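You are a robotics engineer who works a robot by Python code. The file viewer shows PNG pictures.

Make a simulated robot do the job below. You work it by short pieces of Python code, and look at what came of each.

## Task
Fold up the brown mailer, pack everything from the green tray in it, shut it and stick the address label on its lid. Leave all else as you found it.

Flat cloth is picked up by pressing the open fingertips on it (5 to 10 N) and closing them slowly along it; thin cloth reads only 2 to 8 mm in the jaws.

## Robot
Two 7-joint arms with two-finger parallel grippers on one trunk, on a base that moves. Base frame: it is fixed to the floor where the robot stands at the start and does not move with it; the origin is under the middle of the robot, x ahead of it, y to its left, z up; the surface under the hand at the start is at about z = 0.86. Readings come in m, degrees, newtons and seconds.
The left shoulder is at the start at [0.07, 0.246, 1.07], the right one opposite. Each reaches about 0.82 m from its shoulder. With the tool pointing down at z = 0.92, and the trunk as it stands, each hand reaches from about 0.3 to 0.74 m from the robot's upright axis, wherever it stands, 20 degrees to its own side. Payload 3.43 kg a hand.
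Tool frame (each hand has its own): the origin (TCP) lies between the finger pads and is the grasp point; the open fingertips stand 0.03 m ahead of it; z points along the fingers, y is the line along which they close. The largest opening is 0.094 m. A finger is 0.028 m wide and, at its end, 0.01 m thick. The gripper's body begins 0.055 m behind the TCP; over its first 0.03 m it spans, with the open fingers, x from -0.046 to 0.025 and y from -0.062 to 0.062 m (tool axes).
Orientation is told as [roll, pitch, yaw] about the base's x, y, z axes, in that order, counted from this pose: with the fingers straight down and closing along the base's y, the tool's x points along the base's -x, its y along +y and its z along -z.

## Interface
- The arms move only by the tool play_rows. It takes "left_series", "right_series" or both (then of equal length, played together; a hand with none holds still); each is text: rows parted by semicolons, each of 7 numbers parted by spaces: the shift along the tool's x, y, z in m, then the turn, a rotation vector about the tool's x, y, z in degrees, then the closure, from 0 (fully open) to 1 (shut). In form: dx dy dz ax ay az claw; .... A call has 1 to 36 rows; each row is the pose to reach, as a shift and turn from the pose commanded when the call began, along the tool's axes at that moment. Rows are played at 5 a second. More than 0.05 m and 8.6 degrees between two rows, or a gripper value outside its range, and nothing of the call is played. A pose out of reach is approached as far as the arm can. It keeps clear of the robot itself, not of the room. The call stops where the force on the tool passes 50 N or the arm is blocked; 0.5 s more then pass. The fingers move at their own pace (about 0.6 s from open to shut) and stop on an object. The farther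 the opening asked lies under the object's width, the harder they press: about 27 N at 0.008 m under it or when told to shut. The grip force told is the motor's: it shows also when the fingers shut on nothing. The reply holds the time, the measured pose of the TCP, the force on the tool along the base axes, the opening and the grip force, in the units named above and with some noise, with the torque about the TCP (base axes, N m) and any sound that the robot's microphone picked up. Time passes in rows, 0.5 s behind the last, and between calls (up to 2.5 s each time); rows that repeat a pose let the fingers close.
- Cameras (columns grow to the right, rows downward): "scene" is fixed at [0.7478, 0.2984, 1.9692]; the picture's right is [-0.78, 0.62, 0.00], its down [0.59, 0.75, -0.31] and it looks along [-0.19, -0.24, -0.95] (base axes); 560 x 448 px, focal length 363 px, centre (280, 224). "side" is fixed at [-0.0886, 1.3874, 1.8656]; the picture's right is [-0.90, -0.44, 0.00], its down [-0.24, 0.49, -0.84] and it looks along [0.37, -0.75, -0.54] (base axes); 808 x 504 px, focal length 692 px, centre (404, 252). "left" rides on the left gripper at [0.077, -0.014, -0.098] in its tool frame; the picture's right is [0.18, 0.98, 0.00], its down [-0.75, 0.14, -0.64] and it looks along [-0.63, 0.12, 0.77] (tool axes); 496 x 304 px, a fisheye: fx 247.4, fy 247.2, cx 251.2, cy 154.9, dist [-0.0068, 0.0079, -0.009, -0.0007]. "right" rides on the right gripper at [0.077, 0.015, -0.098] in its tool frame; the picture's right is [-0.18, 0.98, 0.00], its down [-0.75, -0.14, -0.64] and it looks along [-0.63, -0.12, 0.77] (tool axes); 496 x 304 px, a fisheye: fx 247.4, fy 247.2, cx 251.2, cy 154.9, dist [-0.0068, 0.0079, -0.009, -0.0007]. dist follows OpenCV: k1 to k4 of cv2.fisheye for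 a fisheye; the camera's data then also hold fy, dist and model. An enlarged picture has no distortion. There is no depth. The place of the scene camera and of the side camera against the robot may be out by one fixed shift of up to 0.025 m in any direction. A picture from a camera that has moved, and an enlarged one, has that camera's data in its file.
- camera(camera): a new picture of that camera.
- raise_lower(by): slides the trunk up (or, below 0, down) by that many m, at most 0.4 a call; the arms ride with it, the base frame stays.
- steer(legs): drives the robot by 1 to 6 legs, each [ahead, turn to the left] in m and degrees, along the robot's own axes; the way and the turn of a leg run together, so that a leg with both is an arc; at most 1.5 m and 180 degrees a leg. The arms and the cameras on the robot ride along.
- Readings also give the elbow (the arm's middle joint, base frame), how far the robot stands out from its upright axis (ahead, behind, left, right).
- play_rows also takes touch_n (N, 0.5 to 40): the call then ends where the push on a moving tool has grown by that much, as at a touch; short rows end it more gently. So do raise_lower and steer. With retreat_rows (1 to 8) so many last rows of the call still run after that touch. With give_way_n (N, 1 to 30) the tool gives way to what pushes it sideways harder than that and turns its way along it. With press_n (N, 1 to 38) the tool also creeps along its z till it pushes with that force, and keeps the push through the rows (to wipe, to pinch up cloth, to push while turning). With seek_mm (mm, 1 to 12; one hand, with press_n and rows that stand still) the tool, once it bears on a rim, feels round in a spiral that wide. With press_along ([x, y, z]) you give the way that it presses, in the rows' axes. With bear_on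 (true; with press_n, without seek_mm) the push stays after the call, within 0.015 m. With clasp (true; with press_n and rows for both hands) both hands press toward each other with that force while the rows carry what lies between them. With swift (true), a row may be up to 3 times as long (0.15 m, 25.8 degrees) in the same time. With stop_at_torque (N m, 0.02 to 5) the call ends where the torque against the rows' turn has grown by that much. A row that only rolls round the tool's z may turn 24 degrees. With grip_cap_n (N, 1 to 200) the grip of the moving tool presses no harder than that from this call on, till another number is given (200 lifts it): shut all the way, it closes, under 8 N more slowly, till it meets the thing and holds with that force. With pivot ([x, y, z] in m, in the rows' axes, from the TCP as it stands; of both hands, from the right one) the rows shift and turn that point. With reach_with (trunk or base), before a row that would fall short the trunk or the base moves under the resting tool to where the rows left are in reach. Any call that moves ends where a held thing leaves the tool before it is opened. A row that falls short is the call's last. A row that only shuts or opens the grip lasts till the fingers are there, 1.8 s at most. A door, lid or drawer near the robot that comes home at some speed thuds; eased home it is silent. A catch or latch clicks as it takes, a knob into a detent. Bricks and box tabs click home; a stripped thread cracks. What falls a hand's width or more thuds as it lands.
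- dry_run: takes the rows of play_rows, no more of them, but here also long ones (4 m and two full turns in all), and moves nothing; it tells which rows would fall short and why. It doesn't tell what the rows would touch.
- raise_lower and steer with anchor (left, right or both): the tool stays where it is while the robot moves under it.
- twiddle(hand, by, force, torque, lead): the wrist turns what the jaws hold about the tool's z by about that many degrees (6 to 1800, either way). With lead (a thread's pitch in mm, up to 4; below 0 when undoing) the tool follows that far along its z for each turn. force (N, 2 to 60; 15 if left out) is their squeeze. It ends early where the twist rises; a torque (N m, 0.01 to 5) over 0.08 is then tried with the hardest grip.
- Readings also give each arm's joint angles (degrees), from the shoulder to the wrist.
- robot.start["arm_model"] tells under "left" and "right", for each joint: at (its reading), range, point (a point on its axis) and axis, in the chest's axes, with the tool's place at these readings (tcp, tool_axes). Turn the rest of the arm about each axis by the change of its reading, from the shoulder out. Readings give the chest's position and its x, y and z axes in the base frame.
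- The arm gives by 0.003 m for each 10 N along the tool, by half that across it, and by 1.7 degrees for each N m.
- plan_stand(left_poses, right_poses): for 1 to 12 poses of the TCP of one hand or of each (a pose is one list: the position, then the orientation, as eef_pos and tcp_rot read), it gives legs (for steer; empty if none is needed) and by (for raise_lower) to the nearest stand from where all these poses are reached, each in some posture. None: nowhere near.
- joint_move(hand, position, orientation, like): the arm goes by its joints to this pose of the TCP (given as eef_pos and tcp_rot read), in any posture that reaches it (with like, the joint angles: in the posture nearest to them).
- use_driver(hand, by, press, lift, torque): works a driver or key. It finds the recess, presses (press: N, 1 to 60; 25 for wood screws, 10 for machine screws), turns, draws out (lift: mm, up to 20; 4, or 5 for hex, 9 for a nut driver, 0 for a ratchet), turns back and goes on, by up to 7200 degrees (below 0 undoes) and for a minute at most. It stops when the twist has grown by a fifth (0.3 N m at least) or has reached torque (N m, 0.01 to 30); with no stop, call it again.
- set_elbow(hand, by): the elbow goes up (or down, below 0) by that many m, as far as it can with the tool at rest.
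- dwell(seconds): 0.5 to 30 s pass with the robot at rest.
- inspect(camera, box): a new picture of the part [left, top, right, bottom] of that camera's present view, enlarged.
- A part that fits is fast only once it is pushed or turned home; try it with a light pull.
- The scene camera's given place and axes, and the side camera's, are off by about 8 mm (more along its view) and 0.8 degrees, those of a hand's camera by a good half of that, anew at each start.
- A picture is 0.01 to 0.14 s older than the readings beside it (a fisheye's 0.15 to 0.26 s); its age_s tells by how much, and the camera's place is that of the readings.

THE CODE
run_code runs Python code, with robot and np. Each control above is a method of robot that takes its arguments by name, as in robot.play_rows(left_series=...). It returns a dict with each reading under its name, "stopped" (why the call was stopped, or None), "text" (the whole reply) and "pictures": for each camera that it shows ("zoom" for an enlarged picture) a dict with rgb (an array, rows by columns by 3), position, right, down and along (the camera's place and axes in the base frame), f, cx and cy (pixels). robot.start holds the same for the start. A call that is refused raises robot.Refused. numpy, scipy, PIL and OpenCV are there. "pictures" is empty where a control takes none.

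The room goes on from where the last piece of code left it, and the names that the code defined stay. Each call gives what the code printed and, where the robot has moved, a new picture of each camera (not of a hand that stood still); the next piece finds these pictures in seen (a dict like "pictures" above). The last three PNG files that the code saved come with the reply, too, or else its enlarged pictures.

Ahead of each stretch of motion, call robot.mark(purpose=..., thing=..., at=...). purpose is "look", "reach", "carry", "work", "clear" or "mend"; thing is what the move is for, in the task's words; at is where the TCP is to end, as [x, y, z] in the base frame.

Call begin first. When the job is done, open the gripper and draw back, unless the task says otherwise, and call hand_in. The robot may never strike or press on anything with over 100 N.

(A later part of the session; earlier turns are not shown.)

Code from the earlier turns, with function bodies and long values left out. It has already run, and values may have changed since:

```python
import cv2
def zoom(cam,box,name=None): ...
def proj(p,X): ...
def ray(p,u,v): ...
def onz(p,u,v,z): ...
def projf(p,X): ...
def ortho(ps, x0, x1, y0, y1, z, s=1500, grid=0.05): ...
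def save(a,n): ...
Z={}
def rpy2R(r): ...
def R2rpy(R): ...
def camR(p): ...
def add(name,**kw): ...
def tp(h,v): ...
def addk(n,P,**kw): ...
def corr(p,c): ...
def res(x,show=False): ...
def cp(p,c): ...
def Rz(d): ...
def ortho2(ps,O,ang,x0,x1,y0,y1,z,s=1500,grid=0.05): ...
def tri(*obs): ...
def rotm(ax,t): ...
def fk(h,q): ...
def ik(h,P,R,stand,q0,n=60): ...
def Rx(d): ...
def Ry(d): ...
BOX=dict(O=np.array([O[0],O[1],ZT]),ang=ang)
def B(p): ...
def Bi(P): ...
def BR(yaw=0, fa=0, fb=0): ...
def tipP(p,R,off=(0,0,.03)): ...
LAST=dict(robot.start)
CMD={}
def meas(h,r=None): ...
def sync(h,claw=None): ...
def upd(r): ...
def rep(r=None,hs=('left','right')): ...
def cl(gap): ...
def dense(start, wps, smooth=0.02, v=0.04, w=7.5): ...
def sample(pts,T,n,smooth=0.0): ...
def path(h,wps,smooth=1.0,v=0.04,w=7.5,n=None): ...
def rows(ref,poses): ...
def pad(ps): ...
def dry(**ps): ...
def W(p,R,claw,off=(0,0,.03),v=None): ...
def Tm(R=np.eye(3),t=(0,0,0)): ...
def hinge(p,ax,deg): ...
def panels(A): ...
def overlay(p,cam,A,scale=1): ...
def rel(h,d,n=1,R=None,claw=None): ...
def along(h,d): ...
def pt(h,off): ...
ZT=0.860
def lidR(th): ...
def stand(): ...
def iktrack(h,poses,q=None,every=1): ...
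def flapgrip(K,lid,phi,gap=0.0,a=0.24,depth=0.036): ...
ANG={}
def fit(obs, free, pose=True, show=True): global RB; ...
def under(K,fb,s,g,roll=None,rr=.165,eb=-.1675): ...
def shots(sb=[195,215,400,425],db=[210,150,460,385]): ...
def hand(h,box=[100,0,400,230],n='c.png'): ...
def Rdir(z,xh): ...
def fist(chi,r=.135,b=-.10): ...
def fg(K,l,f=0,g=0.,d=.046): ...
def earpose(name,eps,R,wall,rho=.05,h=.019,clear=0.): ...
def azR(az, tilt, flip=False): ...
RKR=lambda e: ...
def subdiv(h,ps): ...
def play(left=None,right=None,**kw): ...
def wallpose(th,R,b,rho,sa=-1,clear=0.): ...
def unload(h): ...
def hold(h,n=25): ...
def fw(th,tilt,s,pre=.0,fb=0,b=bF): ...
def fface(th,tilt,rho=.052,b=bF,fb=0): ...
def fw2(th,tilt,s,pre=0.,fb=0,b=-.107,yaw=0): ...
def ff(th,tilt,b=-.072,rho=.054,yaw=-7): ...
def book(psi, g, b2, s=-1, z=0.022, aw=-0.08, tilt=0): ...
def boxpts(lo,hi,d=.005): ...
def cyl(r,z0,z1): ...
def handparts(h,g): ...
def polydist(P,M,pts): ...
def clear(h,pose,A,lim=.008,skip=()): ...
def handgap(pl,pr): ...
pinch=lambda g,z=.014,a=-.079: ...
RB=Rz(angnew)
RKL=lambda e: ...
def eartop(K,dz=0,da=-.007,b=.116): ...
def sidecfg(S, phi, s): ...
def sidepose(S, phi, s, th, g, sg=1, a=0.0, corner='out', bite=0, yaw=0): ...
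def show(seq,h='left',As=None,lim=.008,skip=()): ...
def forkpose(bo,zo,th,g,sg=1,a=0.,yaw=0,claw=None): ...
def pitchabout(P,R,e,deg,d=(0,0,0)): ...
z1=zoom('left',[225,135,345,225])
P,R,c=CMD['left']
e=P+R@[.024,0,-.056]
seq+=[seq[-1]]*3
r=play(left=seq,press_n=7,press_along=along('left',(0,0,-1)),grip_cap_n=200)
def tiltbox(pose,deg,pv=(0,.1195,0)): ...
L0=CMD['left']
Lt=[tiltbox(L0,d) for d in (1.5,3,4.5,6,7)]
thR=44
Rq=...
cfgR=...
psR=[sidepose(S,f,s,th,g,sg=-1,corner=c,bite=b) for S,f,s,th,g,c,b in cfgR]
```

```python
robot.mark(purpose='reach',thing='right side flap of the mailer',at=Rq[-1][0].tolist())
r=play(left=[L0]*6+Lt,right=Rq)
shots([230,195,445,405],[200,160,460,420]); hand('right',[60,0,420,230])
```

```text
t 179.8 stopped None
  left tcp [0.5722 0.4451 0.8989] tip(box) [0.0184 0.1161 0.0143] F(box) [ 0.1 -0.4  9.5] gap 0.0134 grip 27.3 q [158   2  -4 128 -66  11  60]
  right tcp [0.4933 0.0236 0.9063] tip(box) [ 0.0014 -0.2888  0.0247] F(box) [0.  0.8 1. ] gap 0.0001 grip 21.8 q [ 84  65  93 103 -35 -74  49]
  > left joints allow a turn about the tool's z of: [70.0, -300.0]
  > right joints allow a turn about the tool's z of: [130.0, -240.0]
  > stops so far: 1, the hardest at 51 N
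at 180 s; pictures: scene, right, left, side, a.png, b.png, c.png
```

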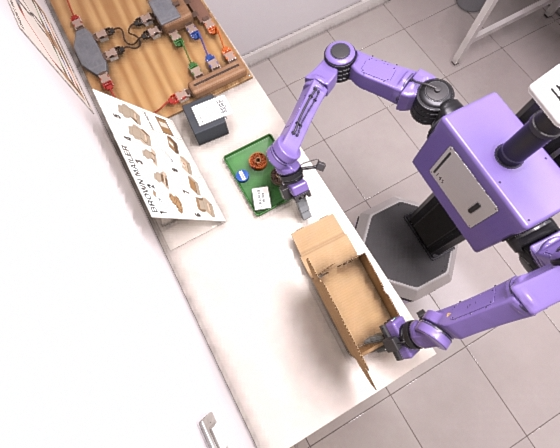

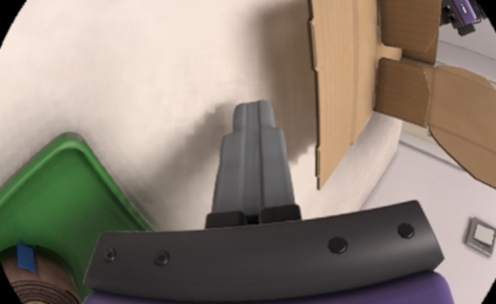

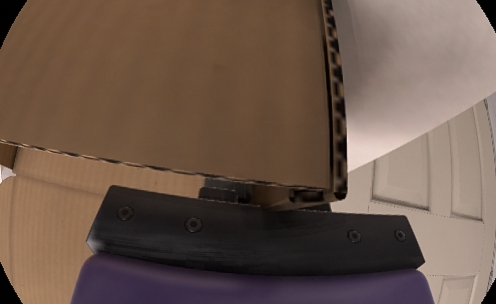

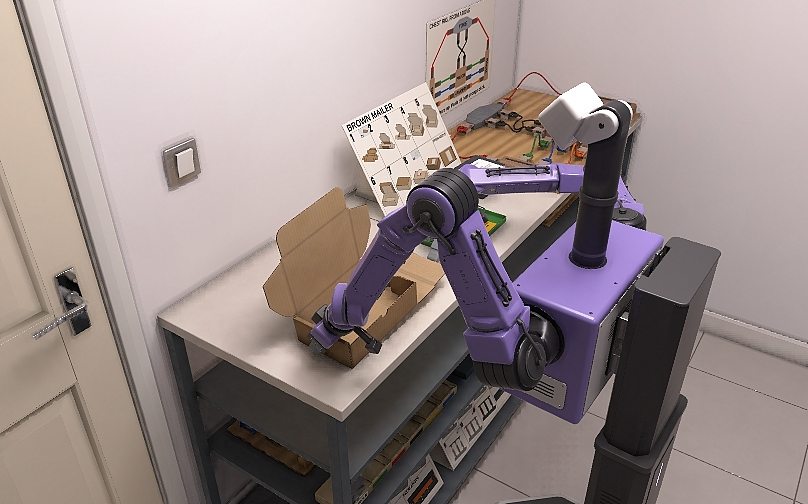

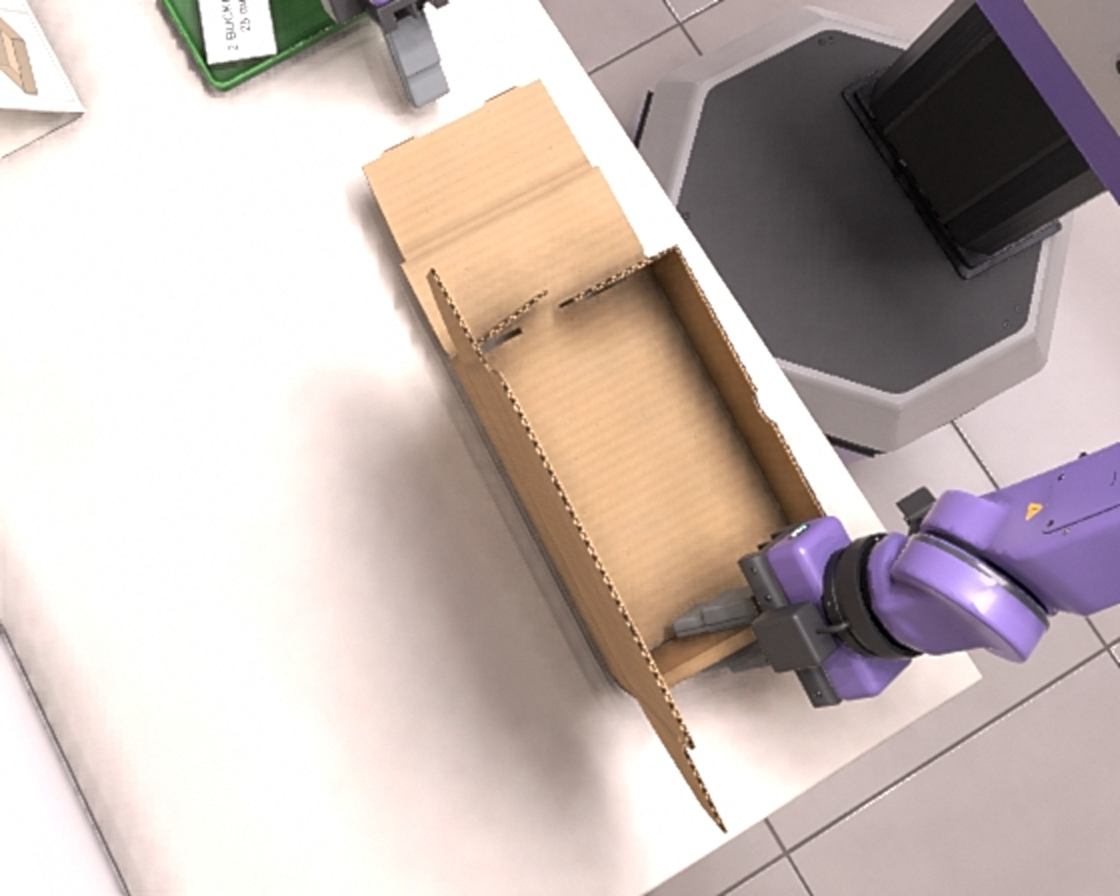

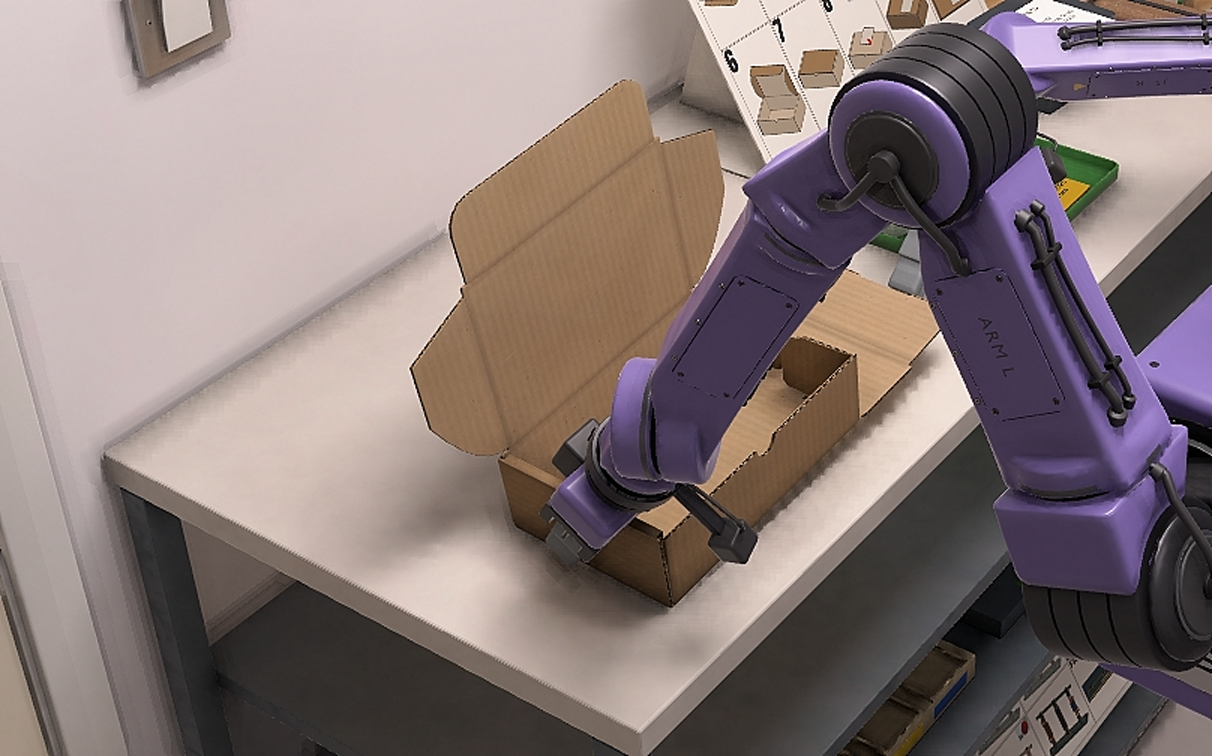

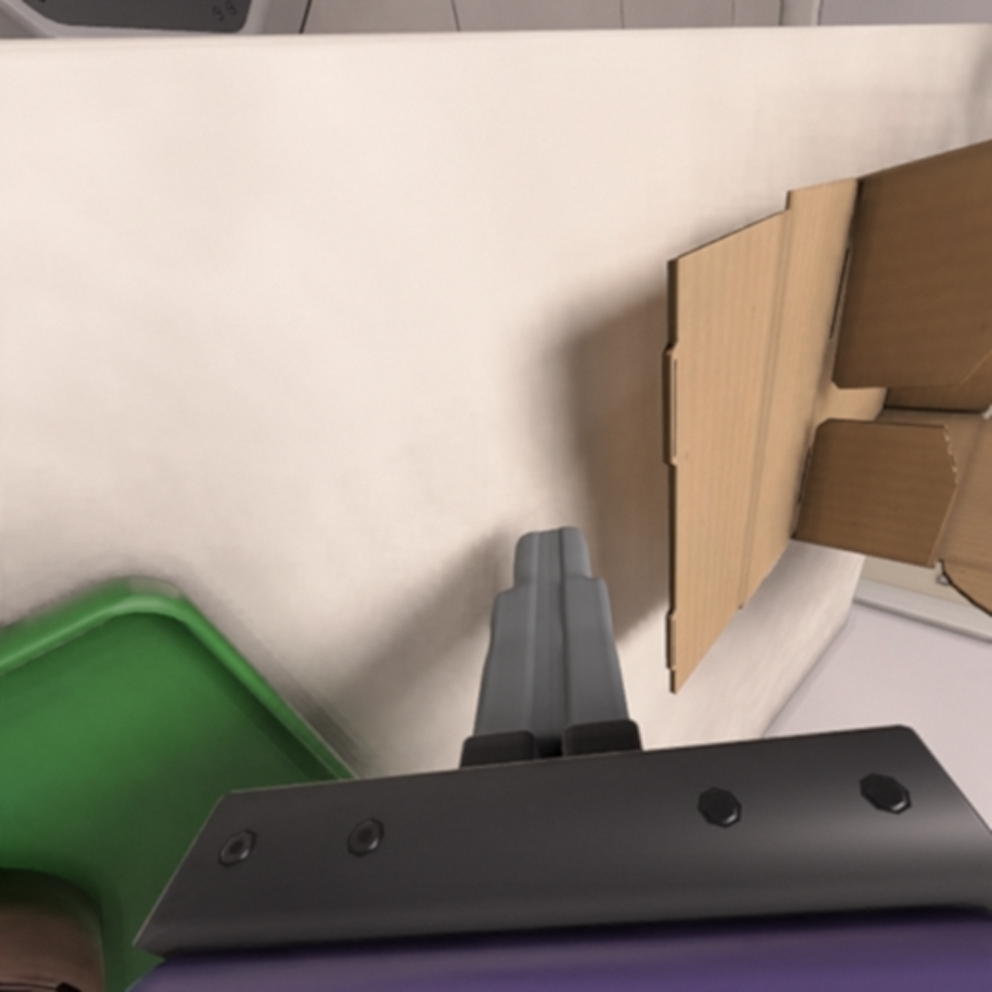

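```python
qa=cp(Z['a'],'scene'); qr=cp(Z['r'],'right')
def T2(*obs):
    x=tri(*obs) if False else None
def tri2(obs):
    A=np.zeros((3,3));b=np.zeros(3);L=[]
    for q,u,v in obs:
        d=ray(q,u,v);d=d/np.linalg.norm(d);M=np.eye(3)-np.outer(d,d);A+=M;b+=M@q['position'];L.append((M,q['position']))
    X=np.linalg.solve(A,b); return X,[round(1000*np.linalg.norm(M@(X-p)),1) for M,p in L]
for (u,v),(u2,v2) in [((540,80),(676,260)),((362,168),(677,692)),((598,167),(790,191))]:
    X,e=tri2([(qa,u/2,v/2),(qr,u2/2,v2/2)]); print(Bi(X),e)
sync('right')
```

```text
[-0.0701 -0.2562  0.0482] [np.float64(0.6), np.float64(0.6)]
[ 0.0719 -0.2562  0.0492] [np.float64(0.2), np.float64(0.2)]
[-0.077  -0.1839  0.039 ] [np.float64(0.8), np.float64(0.8)]
at 180 s; pictures: none, as the robot has not moved
```

```python
BOX['O']=BOX['O']+RB@[0,.0015,0]
psR=[sidepose(S,f,s,th,g,sg=-1,corner=c,bite=b) for S,f,s,th,g,c,b in cfgR]
wp=[W((0,-.268,.018),BR(0,0,thR),1,v=.02),W((0,-.2505,.019),BR(0,0,thR),1,v=.015)]+[p+(.011,) for p in psR[:2]]+[p+(.017,) for p in psR[2:5]]+[p+(.009,) for p in psR[5:]]
Rq=path('right',wp,smooth=.4); show(Rq,'right',skip=('IR','SR'))
Lq=[Lt[-1]]*3+[tiltbox(L0,d) for d in (5.5,4,2.5,1,0)]
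robot.mark(purpose='work',thing='right side flap of the mailer',at=Rq[-1][0].tolist())
r=play(left=Lq,right=Rq+[Rq[-1]]*1)
shots([240,215,445,425],[200,160,460,420]); hand('right',[60,0,420,230])
```

```text
0 [ 0.0003 -0.2716  0.0193] z [-0.    0.69 -0.72] g0.000 
1 [-0.     -0.2559  0.0188] z [-0.    0.69 -0.72] g0.000 
2 [-0.     -0.2477  0.0254] z [-0.    0.69 -0.72] g0.000 
3 [ 0.     -0.2429  0.0352] z [-0.    0.69 -0.72] g0.000 
4 [ 0.     -0.2376  0.0446] z [-0.    0.69 -0.72] g0.000 
5 [ 0.     -0.2322  0.0541] z [-0.    0.69 -0.72] g0.000 
6 [-0.     -0.2267  0.0636] z [-0.    0.69 -0.72] g0.000 
7 [ 0.     -0.2173  0.0746] z [ 0.    0.69 -0.73] g0.000 
8 [ 0.     -0.2058  0.0861] z [ 0.    0.67 -0.74] g0.000 
9 [ 0.     -0.1928  0.0949] z [ 0.    0.65 -0.76] g0.000 
10 [-0.     -0.1792  0.1026] z [ 0.    0.62 -0.79] g0.000 
11 [ 0.     -0.1653  0.1096] z [ 0.    0.59 -0.81] g0.000 
12 [ 0.     -0.1499  0.1128] z [-0.    0.55 -0.83] g0.000 
13 [ 0.     -0.1344  0.1155] z [ 0.    0.52 -0.85] g0.000 
14 [-0.     -0.1215  0.1163] z [-0.    0.49 -0.87] g0.002 
15 [ 0.     -0.1138  0.1133] z [ 0.    0.46 -0.89] g0.007 
16 [ 0.     -0.1067  0.1098] z [ 0.    0.42 -0.91] g0.012 
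17 [-0.     -0.104   0.1018] z [-0.    0.38 -0.92] g0.030 
18 [-0.     -0.1019  0.0931] z [-0.    0.35 -0.94] g0.044 
19 [ 0.     -0.0991  0.0846] z [-0.    0.34 -0.94] g0.054 
t 184.3 stopped None
  left tcp [0.573  0.4403 0.8984] tip(box) [0.0201 0.113  0.0136] F(box) [-1.8  0.6  9.6] gap 0.0134 grip 27.1 q [158  -9  -3 128 -61  10  61]
  right tcp [0.526  0.224  0.9734] tip(box) [-0.0032 -0.0978  0.0852] F(box) [-0.1  1.1  3. ] gap 0.0544 grip 0.4 q [106  24  83  91 -43 -84  90]
  > left joints allow a turn about the tool's z of: [30.0, -300.0]
  > right joints allow a turn about the tool's z of: [140.0, -300.0]
  > stops so far: 1, the hardest at 51 N
at 184 s; pictures: scene, right, left, side, a.png, b.png, c.png
```

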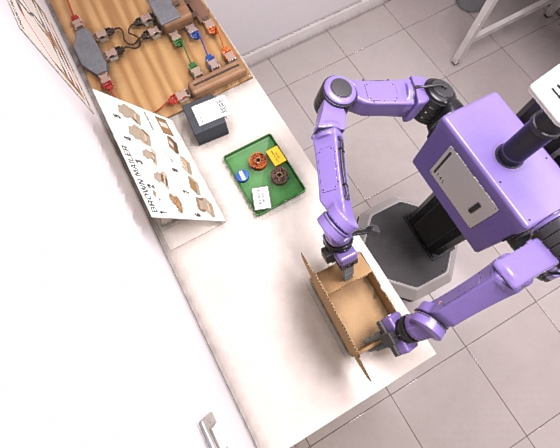

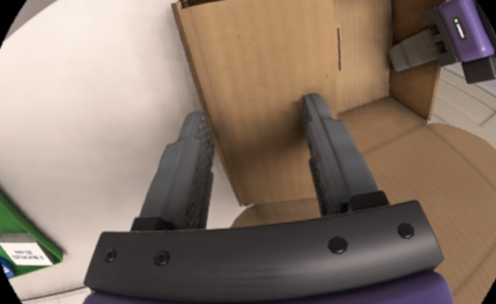

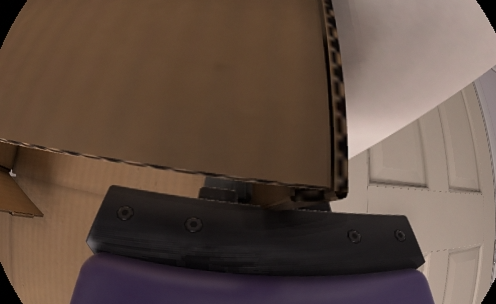

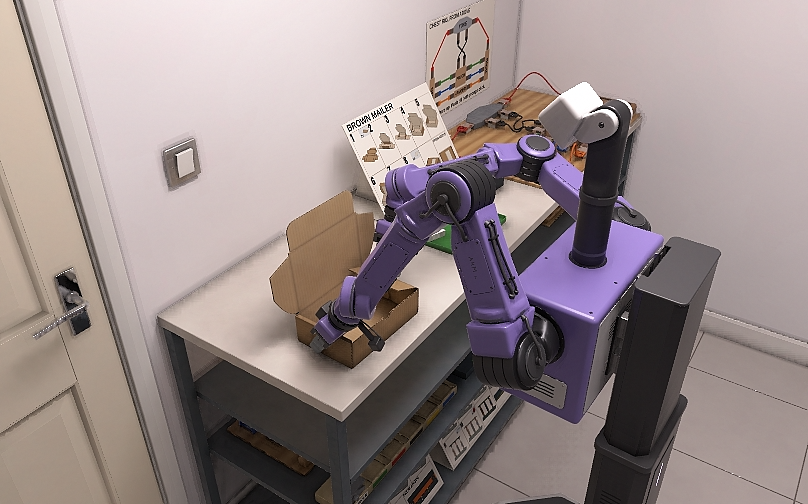

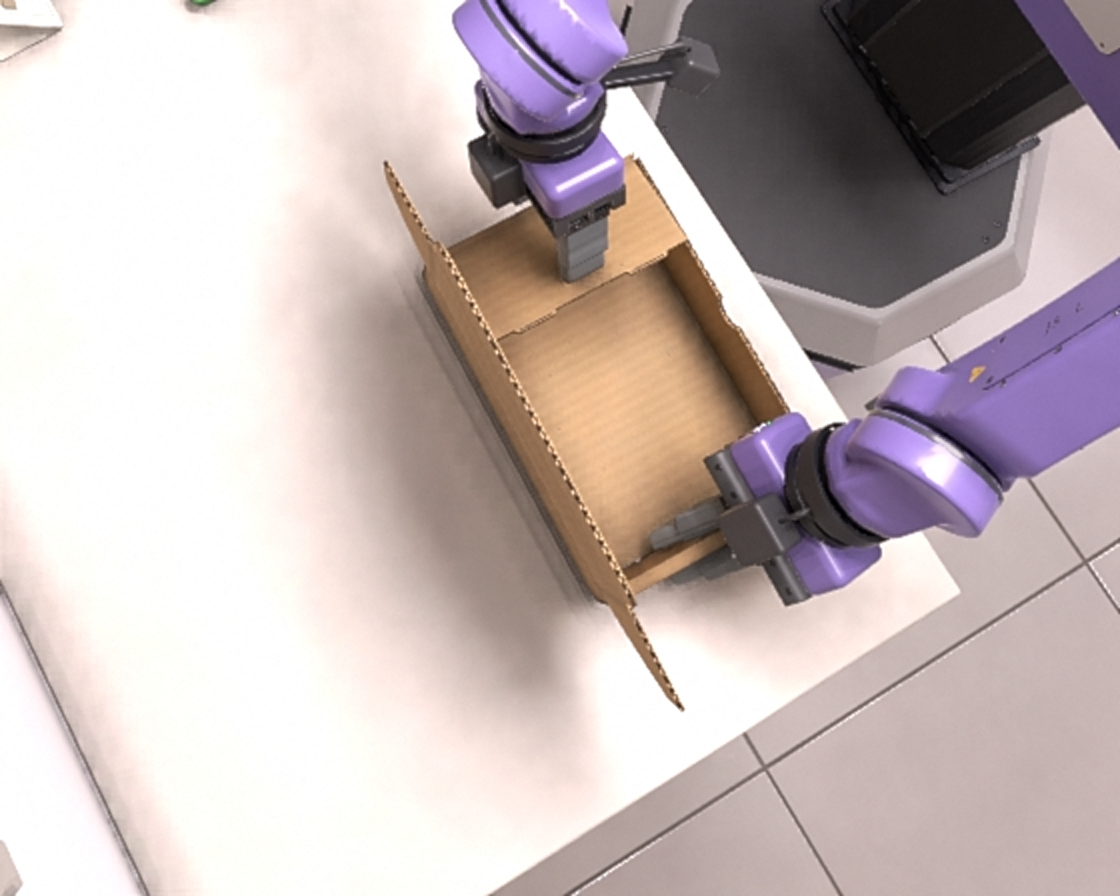

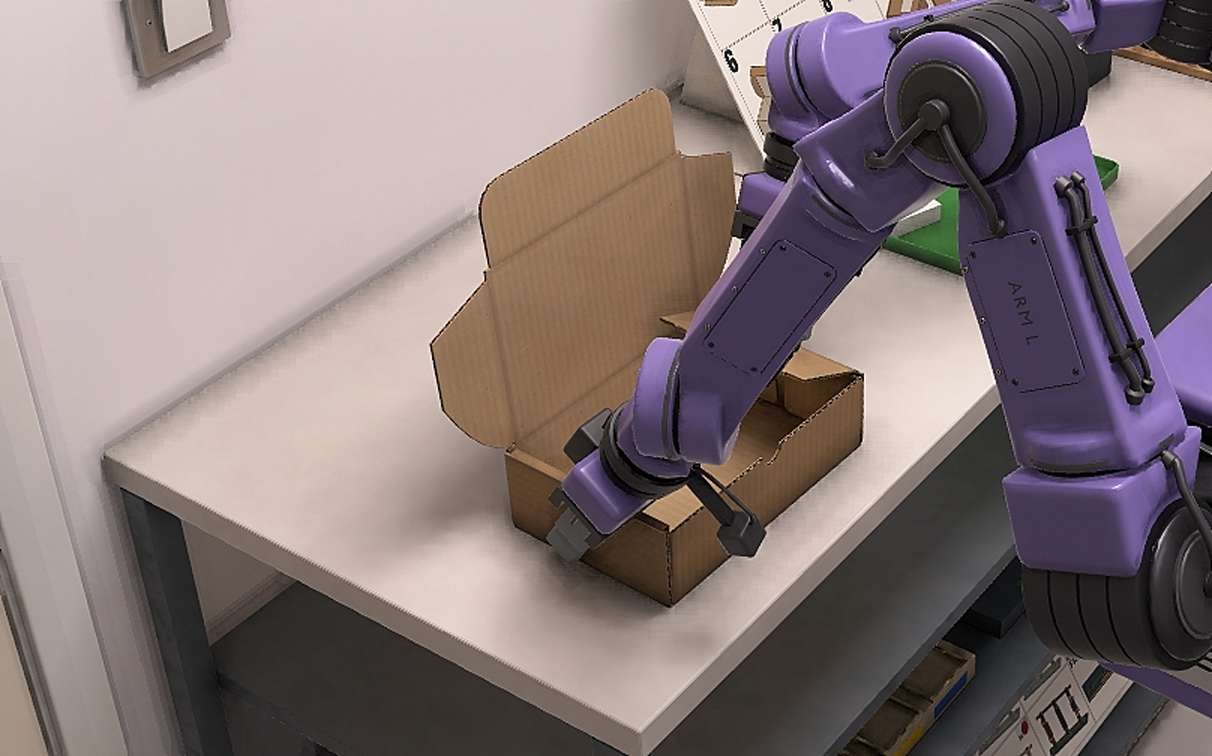

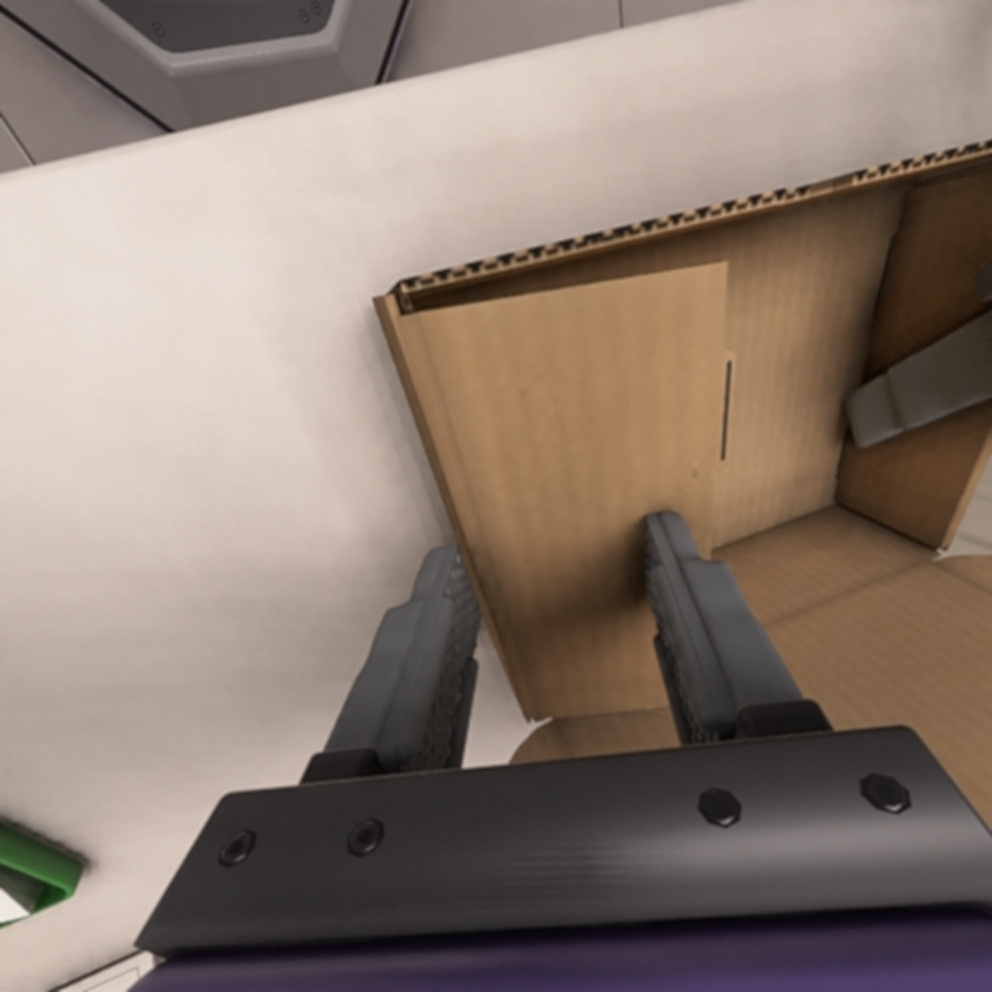

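```python
qr=cp(Z['r'],'right')
for uv in [(374,298),(528,720)]: print(Bi(onz(qr,uv[0]/2,uv[1]/2,ZT+.0725)))
for uv in [(400,288),(800,193)]: print(Bi(onz(qr,uv[0]/2,uv[1]/2,ZT+.069)))
print(Bi(onz(qr,837/2,504/2,ZT+.003)))
P,R=meas('right'); g=LAST['right_finger_gap']
print(Bi(P+R@[0,g/2,.03]),Bi(P+R@[0,-g/2,.03]))
```

```text
[-0.0783 -0.123   0.0725]
[ 0.0723 -0.1202  0.0725]
[-0.0789 -0.1166  0.069 ]
[-0.0787 -0.0074  0.069 ]
[0.0764 0.1154 0.003 ]
[-0.0032 -0.0723  0.0946] [-0.0032 -0.1233  0.0759]
at 184 s; pictures: none, as the robot has not moved
```

```python
fk_=[(.126,.073,20,.054),(.1255,.063,19.5,.054),(.124,.054,17.5,.054),(.123,.046,15.5,.054),(.1225,.039,13,.054),(.1225,.034,11,.049),(.1225,.031,9,.043),(.1225,.029,7,.038)]
seq=[forkpose(*x,sg=-1,a=.003) for x in fk_]
robot.mark(purpose='work',thing='right inner wall of the mailer',at=seq[-1][0].tolist())
r=play(right=seq,touch_n=11); rep(r,('left',))
hand('right',[60,0,420,230])
```

```text
t 187.1 stopped stopped in row 8 (right hand): the force on the tool changed by as much as was asked; the commanded pose now lies on the row's line, as far along as the tool got
  right tcp [0.5311 0.2256 0.9323] tip(box) [ 0.0016 -0.1     0.0428] F(box) [-1.  -2.6 -0.7] gap 0.0382 grip 4.4 q [105  18  79  87 -45 -89  93]
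  > right joints allow a turn about the tool's z of: [130.0, -300.0]
  > stops so far: 1, the hardest at 51 N
  > stopped in row 8 (right hand): the force on the tool changed by as much as was asked; the commanded pose now lies on the row's line, as far along as the tool got
t 187.1 stopped stopped in row 8 (right hand): the force on the tool changed by as much as was asked; the commanded pose now lies on the row's line, as far along as the tool got
  left tcp [0.5737 0.4425 0.8985] tip(box) [0.0201 0.1154 0.0135] F(box) [-0.9  2.1  4. ] gap 0.0134 grip 27.6 q [158  -8  -3 128 -62   9  62]
  > right joints allow a turn about the tool's z of: [130.0, -300.0]
  > stops so far: 1, the hardest at 51 N
  > stopped in row 8 (right hand): the force on the tool changed by as much as was asked; the commanded pose now lies on the row's line, as far along as the tool got
at 187 s; pictures: scene, right, side, c.png
```

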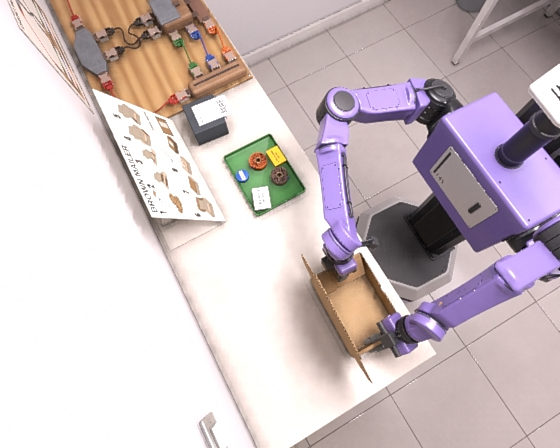

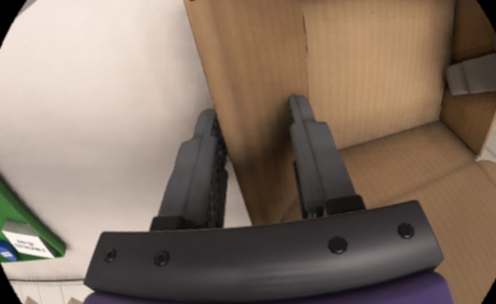

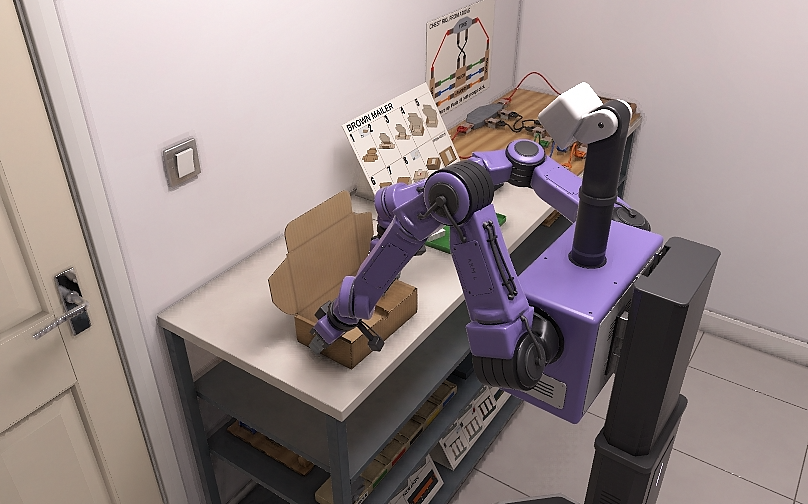

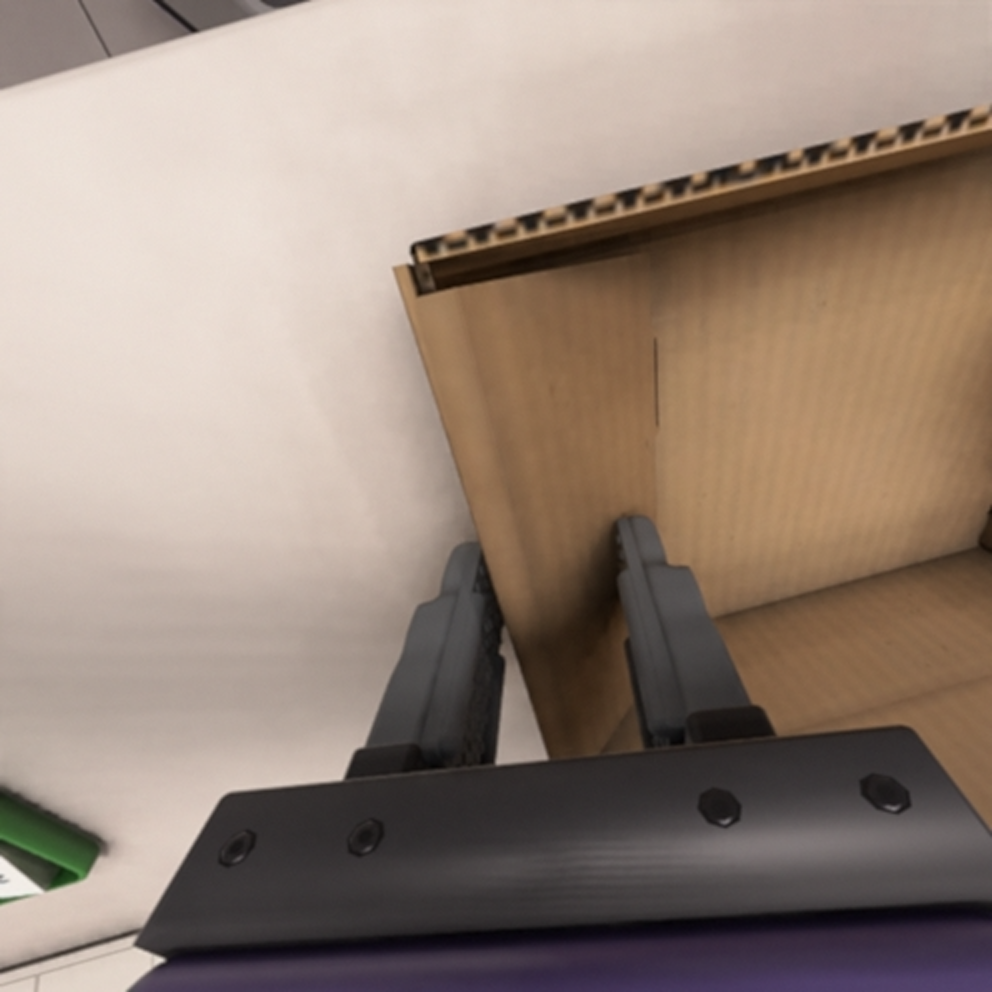

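```python
print(LAST['right_tcp_rot']); sync('right',cl(.038))
fk_=[(.1205,.0385,9,.038),(.1215,.035,7.5,.038),(.1215,.033,6,.034),(.1215,.031,4.5,.030),(.1215,.029,3,.025),(.121,.0275,2,.020),(.1205,.026,1,.016)]
seq=[forkpose(*x,sg=-1,a=.003) for x in fk_]+[forkpose(.1205,.025,0,.0125,sg=-1,a=.003)]+[forkpose(.1205,.025,0,.0125,sg=-1,a=.003,claw=1)]*3
r=play(right=seq,touch_n=20); rep(r,('left',))
hand('right',[60,0,420,230])
```

```text
[10.8, -0.3, -10.4]
t 189.4 stopped None
  right tcp [0.5325 0.2218 0.9244] tip(box) [ 0.0036 -0.1078  0.0344] F(box) [-0.6  5.2 16.4] gap 0.0218 grip 26.9 q [108  13  75  83 -42 -94  95]
  > right joints allow a turn about the tool's z of: [110.0, -300.0]
  > stops so far: 1, the hardest at 51 N
t 189.4 stopped None
  left tcp [0.573  0.4423 0.8987] tip(box) [0.0193 0.1152 0.0136] F(box) [3.4 2.9 7. ] gap 0.0134 grip 26.9 q [158  -6  -2 128 -62   7  63]
  > right joints allow a turn about the tool's z of: [110.0, -300.0]
  > stops so far: 1, the hardest at 51 N
at 189 s; pictures: scene, right, side, c.png
```

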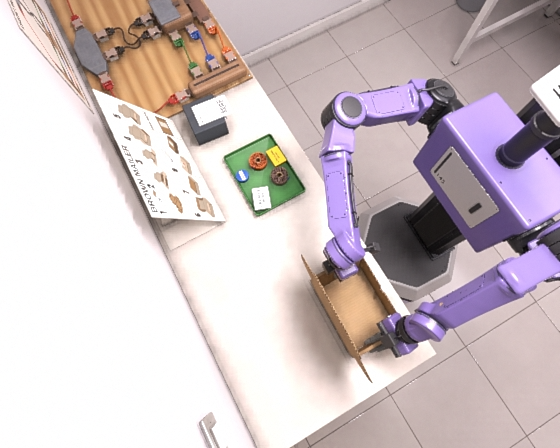

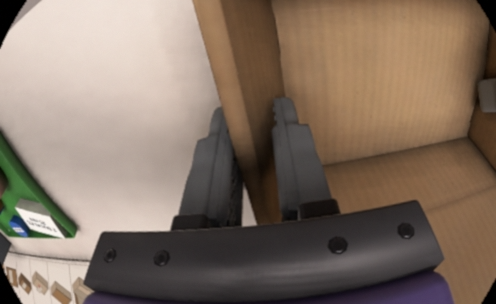

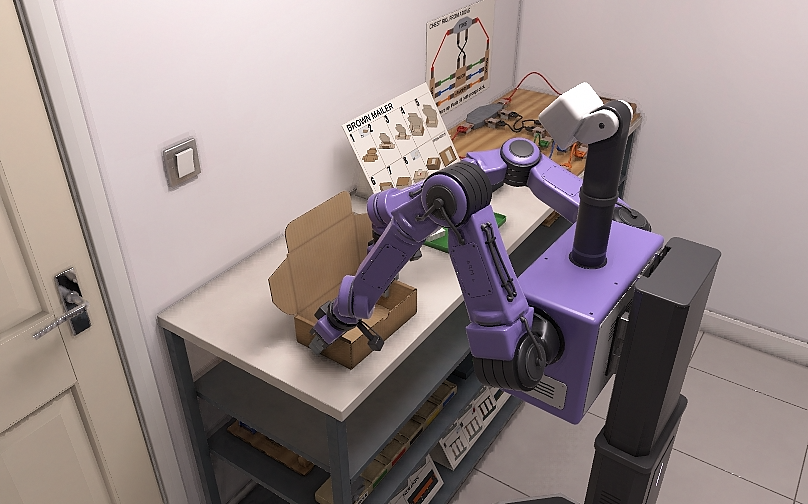

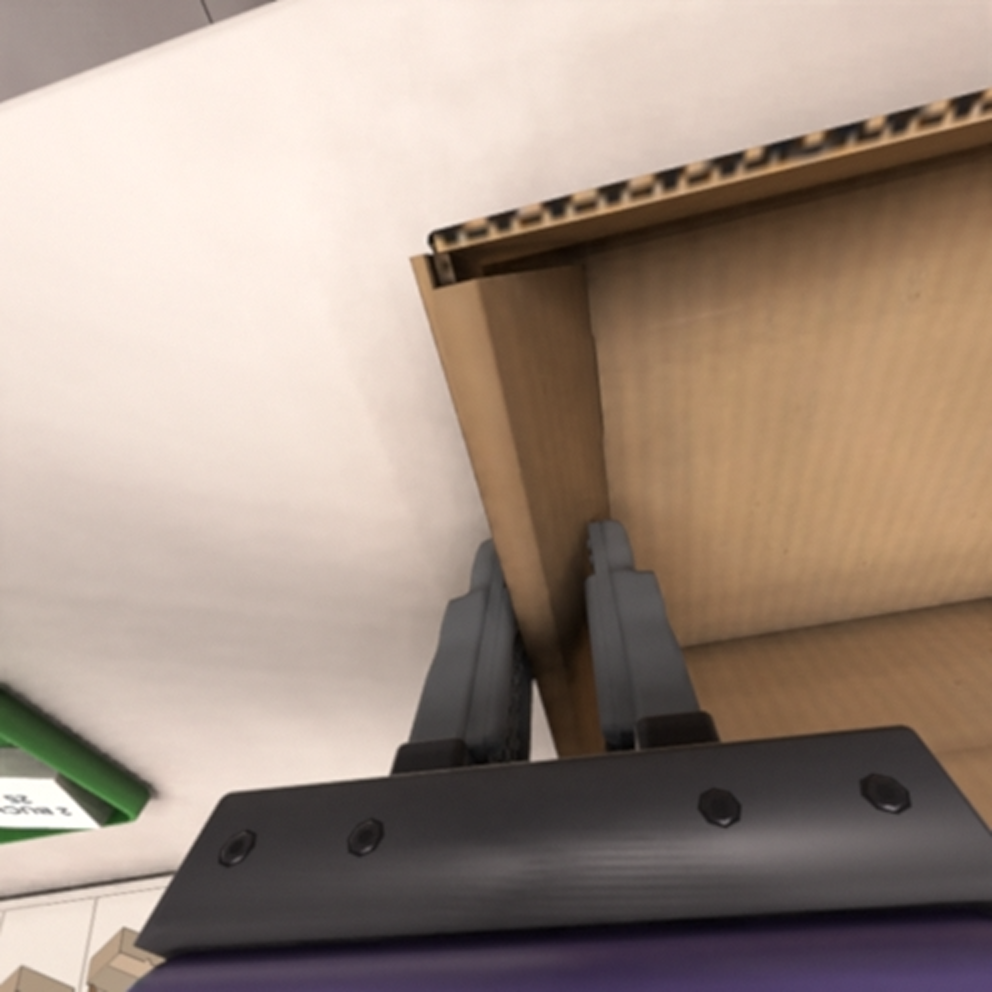

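```python
z3=zoom('side',[370,255,430,320]); save(cv2.resize(z3['rgb'],None,fx=2,fy=2,interpolation=cv2.INTER_CUBIC),'b.png')
z1=zoom('right',[170,0,310,110]); save(cv2.resize(z1['rgb'],None,fx=2,fy=2,interpolation=cv2.INTER_CUBIC),'c.png')
z2=zoom('scene',[320,245,380,300]); save(cv2.resize(z2['rgb'],None,fx=2,fy=2,interpolation=cv2.INTER_CUBIC),'a.png')
print(LAST['right_tcp_rot'],LAST['right_wrist_torque'])
```

```text
[2.6, 0.0, -10.4] [1.13, -0.34, 0.35]
at 189 s; pictures: b.png, c.png, a.png
```

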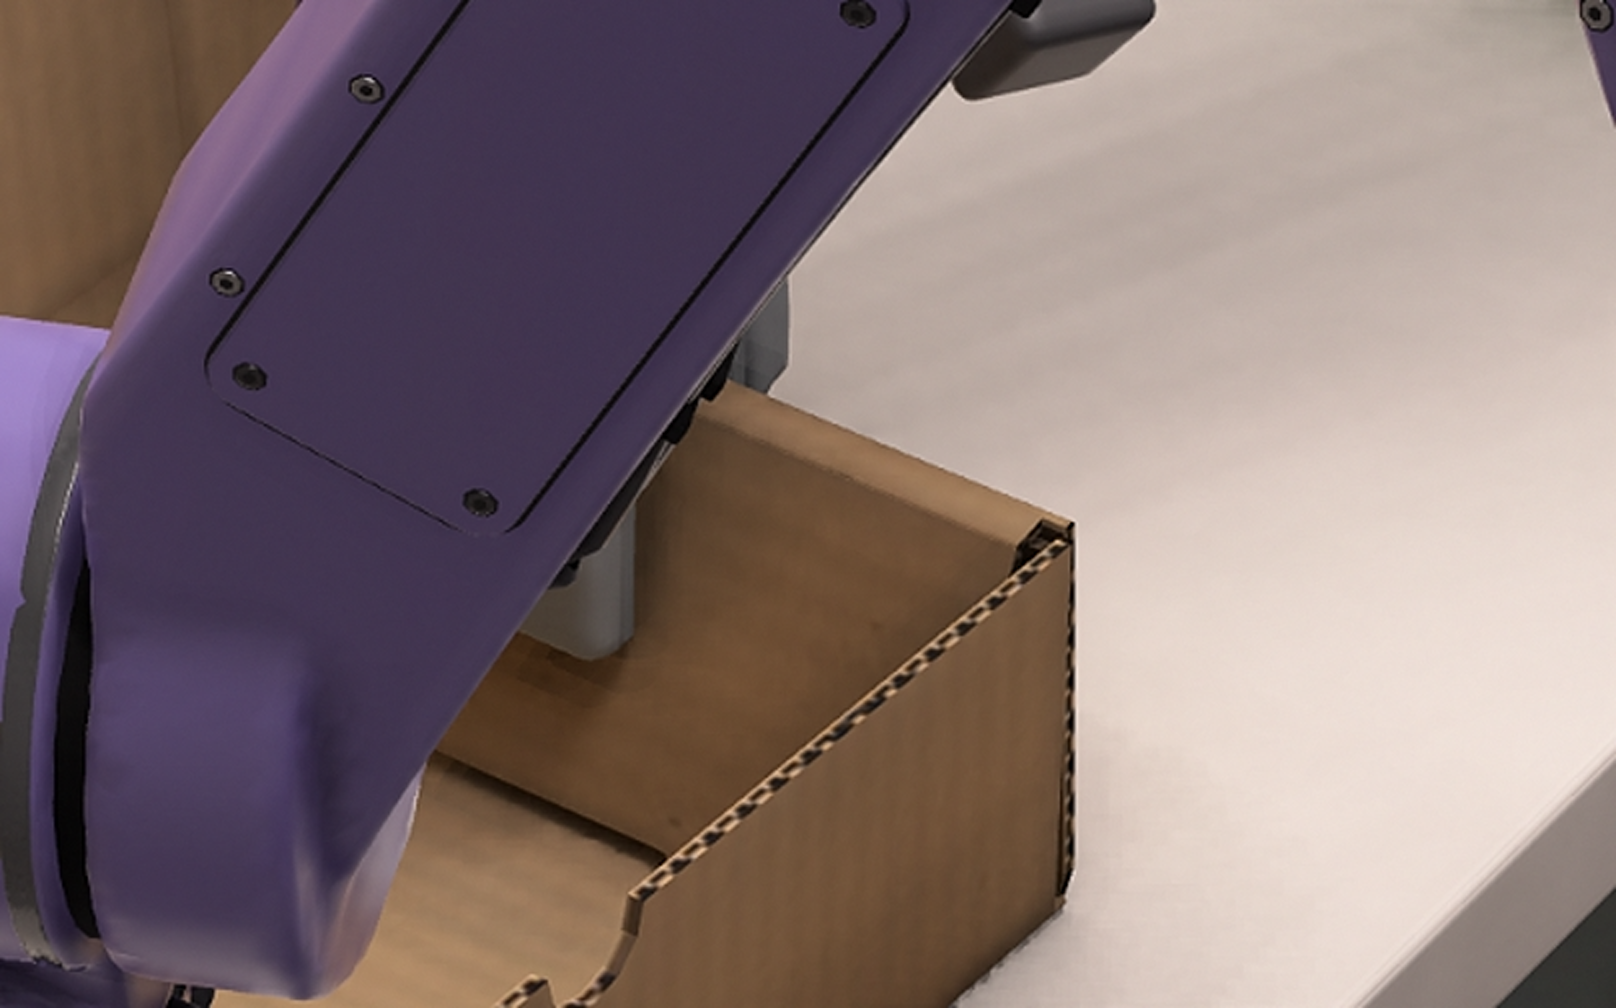

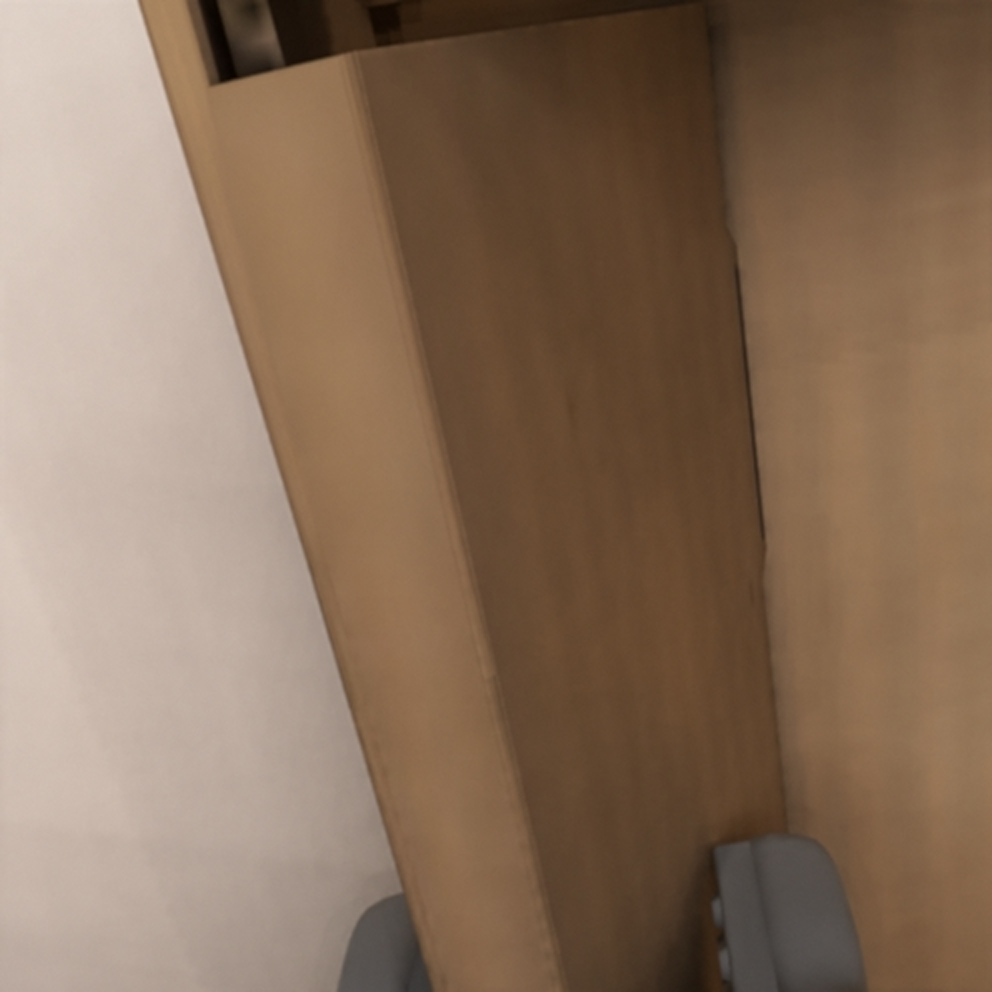

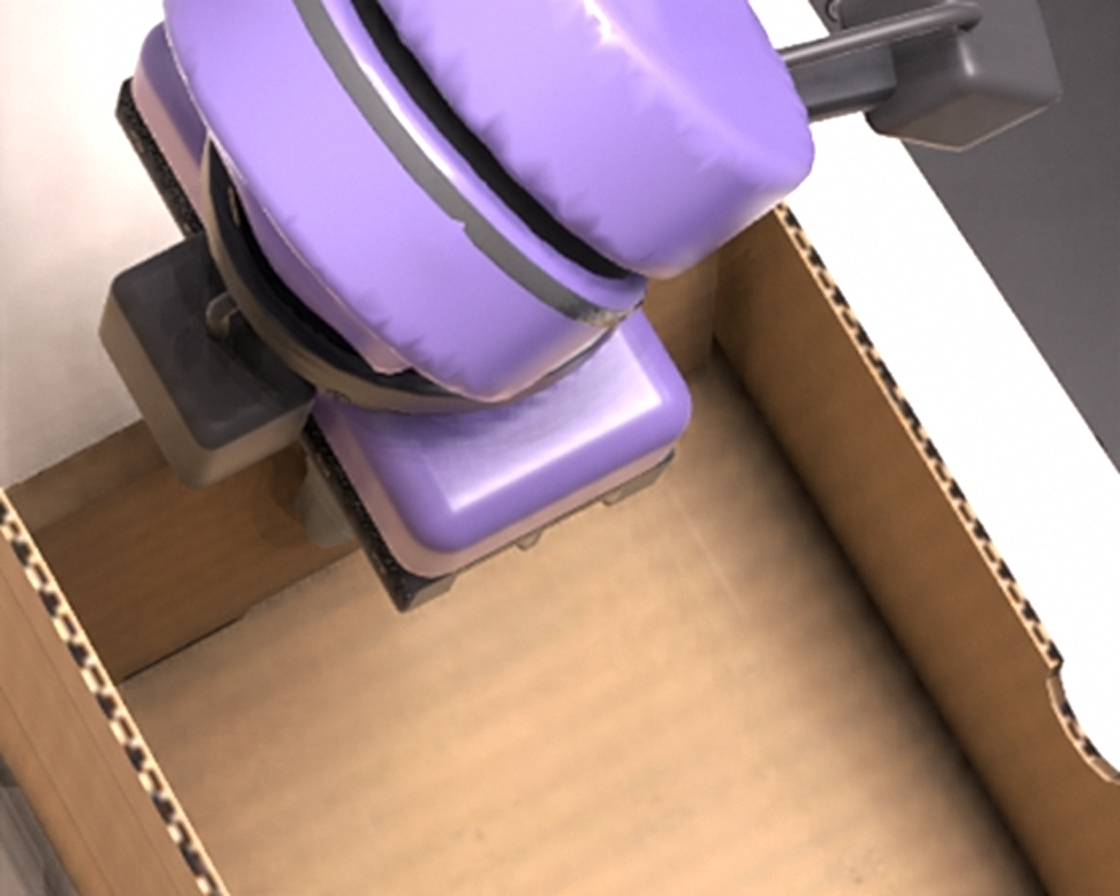

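```python
seq=[W((.003,b,z),BR(0,0,th),1) for b,z,th in [(-.112,.030,1.5),(-.1105,.034,4),(-.111,.036,6),(-.112,.036,6),(-.113,.036,6)]]
r=play(right=seq); rep(r,('left',)); print(LAST['right_tcp_rot'],LAST['right_wrist_torque'])
z3=zoom('side',[370,255,430,320]); save(cv2.resize(z3['rgb'],None,fx=2,fy=2,interpolation=cv2.INTER_CUBIC),'b.png')
hand('right',[60,0,420,230])
```

```text
t 190.7 stopped None
  right tcp [0.5302 0.2163 0.9241] tip(box) [ 0.0024 -0.1123  0.0342] F(box) [ 0.1 12.7 12.1] gap 0.0198 grip 21.4 q [108  16  75  86 -43 -92  94]
  > right joints allow a turn about the tool's z of: [120.0, -300.0]
  > stops so far: 1, the hardest at 51 N
t 190.7 stopped None
  left tcp [0.5714 0.4407 0.8991] tip(box) [0.018  0.1132 0.014 ] F(box) [ 2.1 -6.2  6.6] gap 0.0134 grip 27.2 q [158  -6  -2 128 -62   7  63]
  > right joints allow a turn about the tool's z of: [120.0, -300.0]
  > stops so far: 1, the hardest at 51 N
[5.2, -0.2, -10.7] [0.67, -0.4, 0.09]
at 191 s; pictures: scene, right, left, side, b.png, c.png
```

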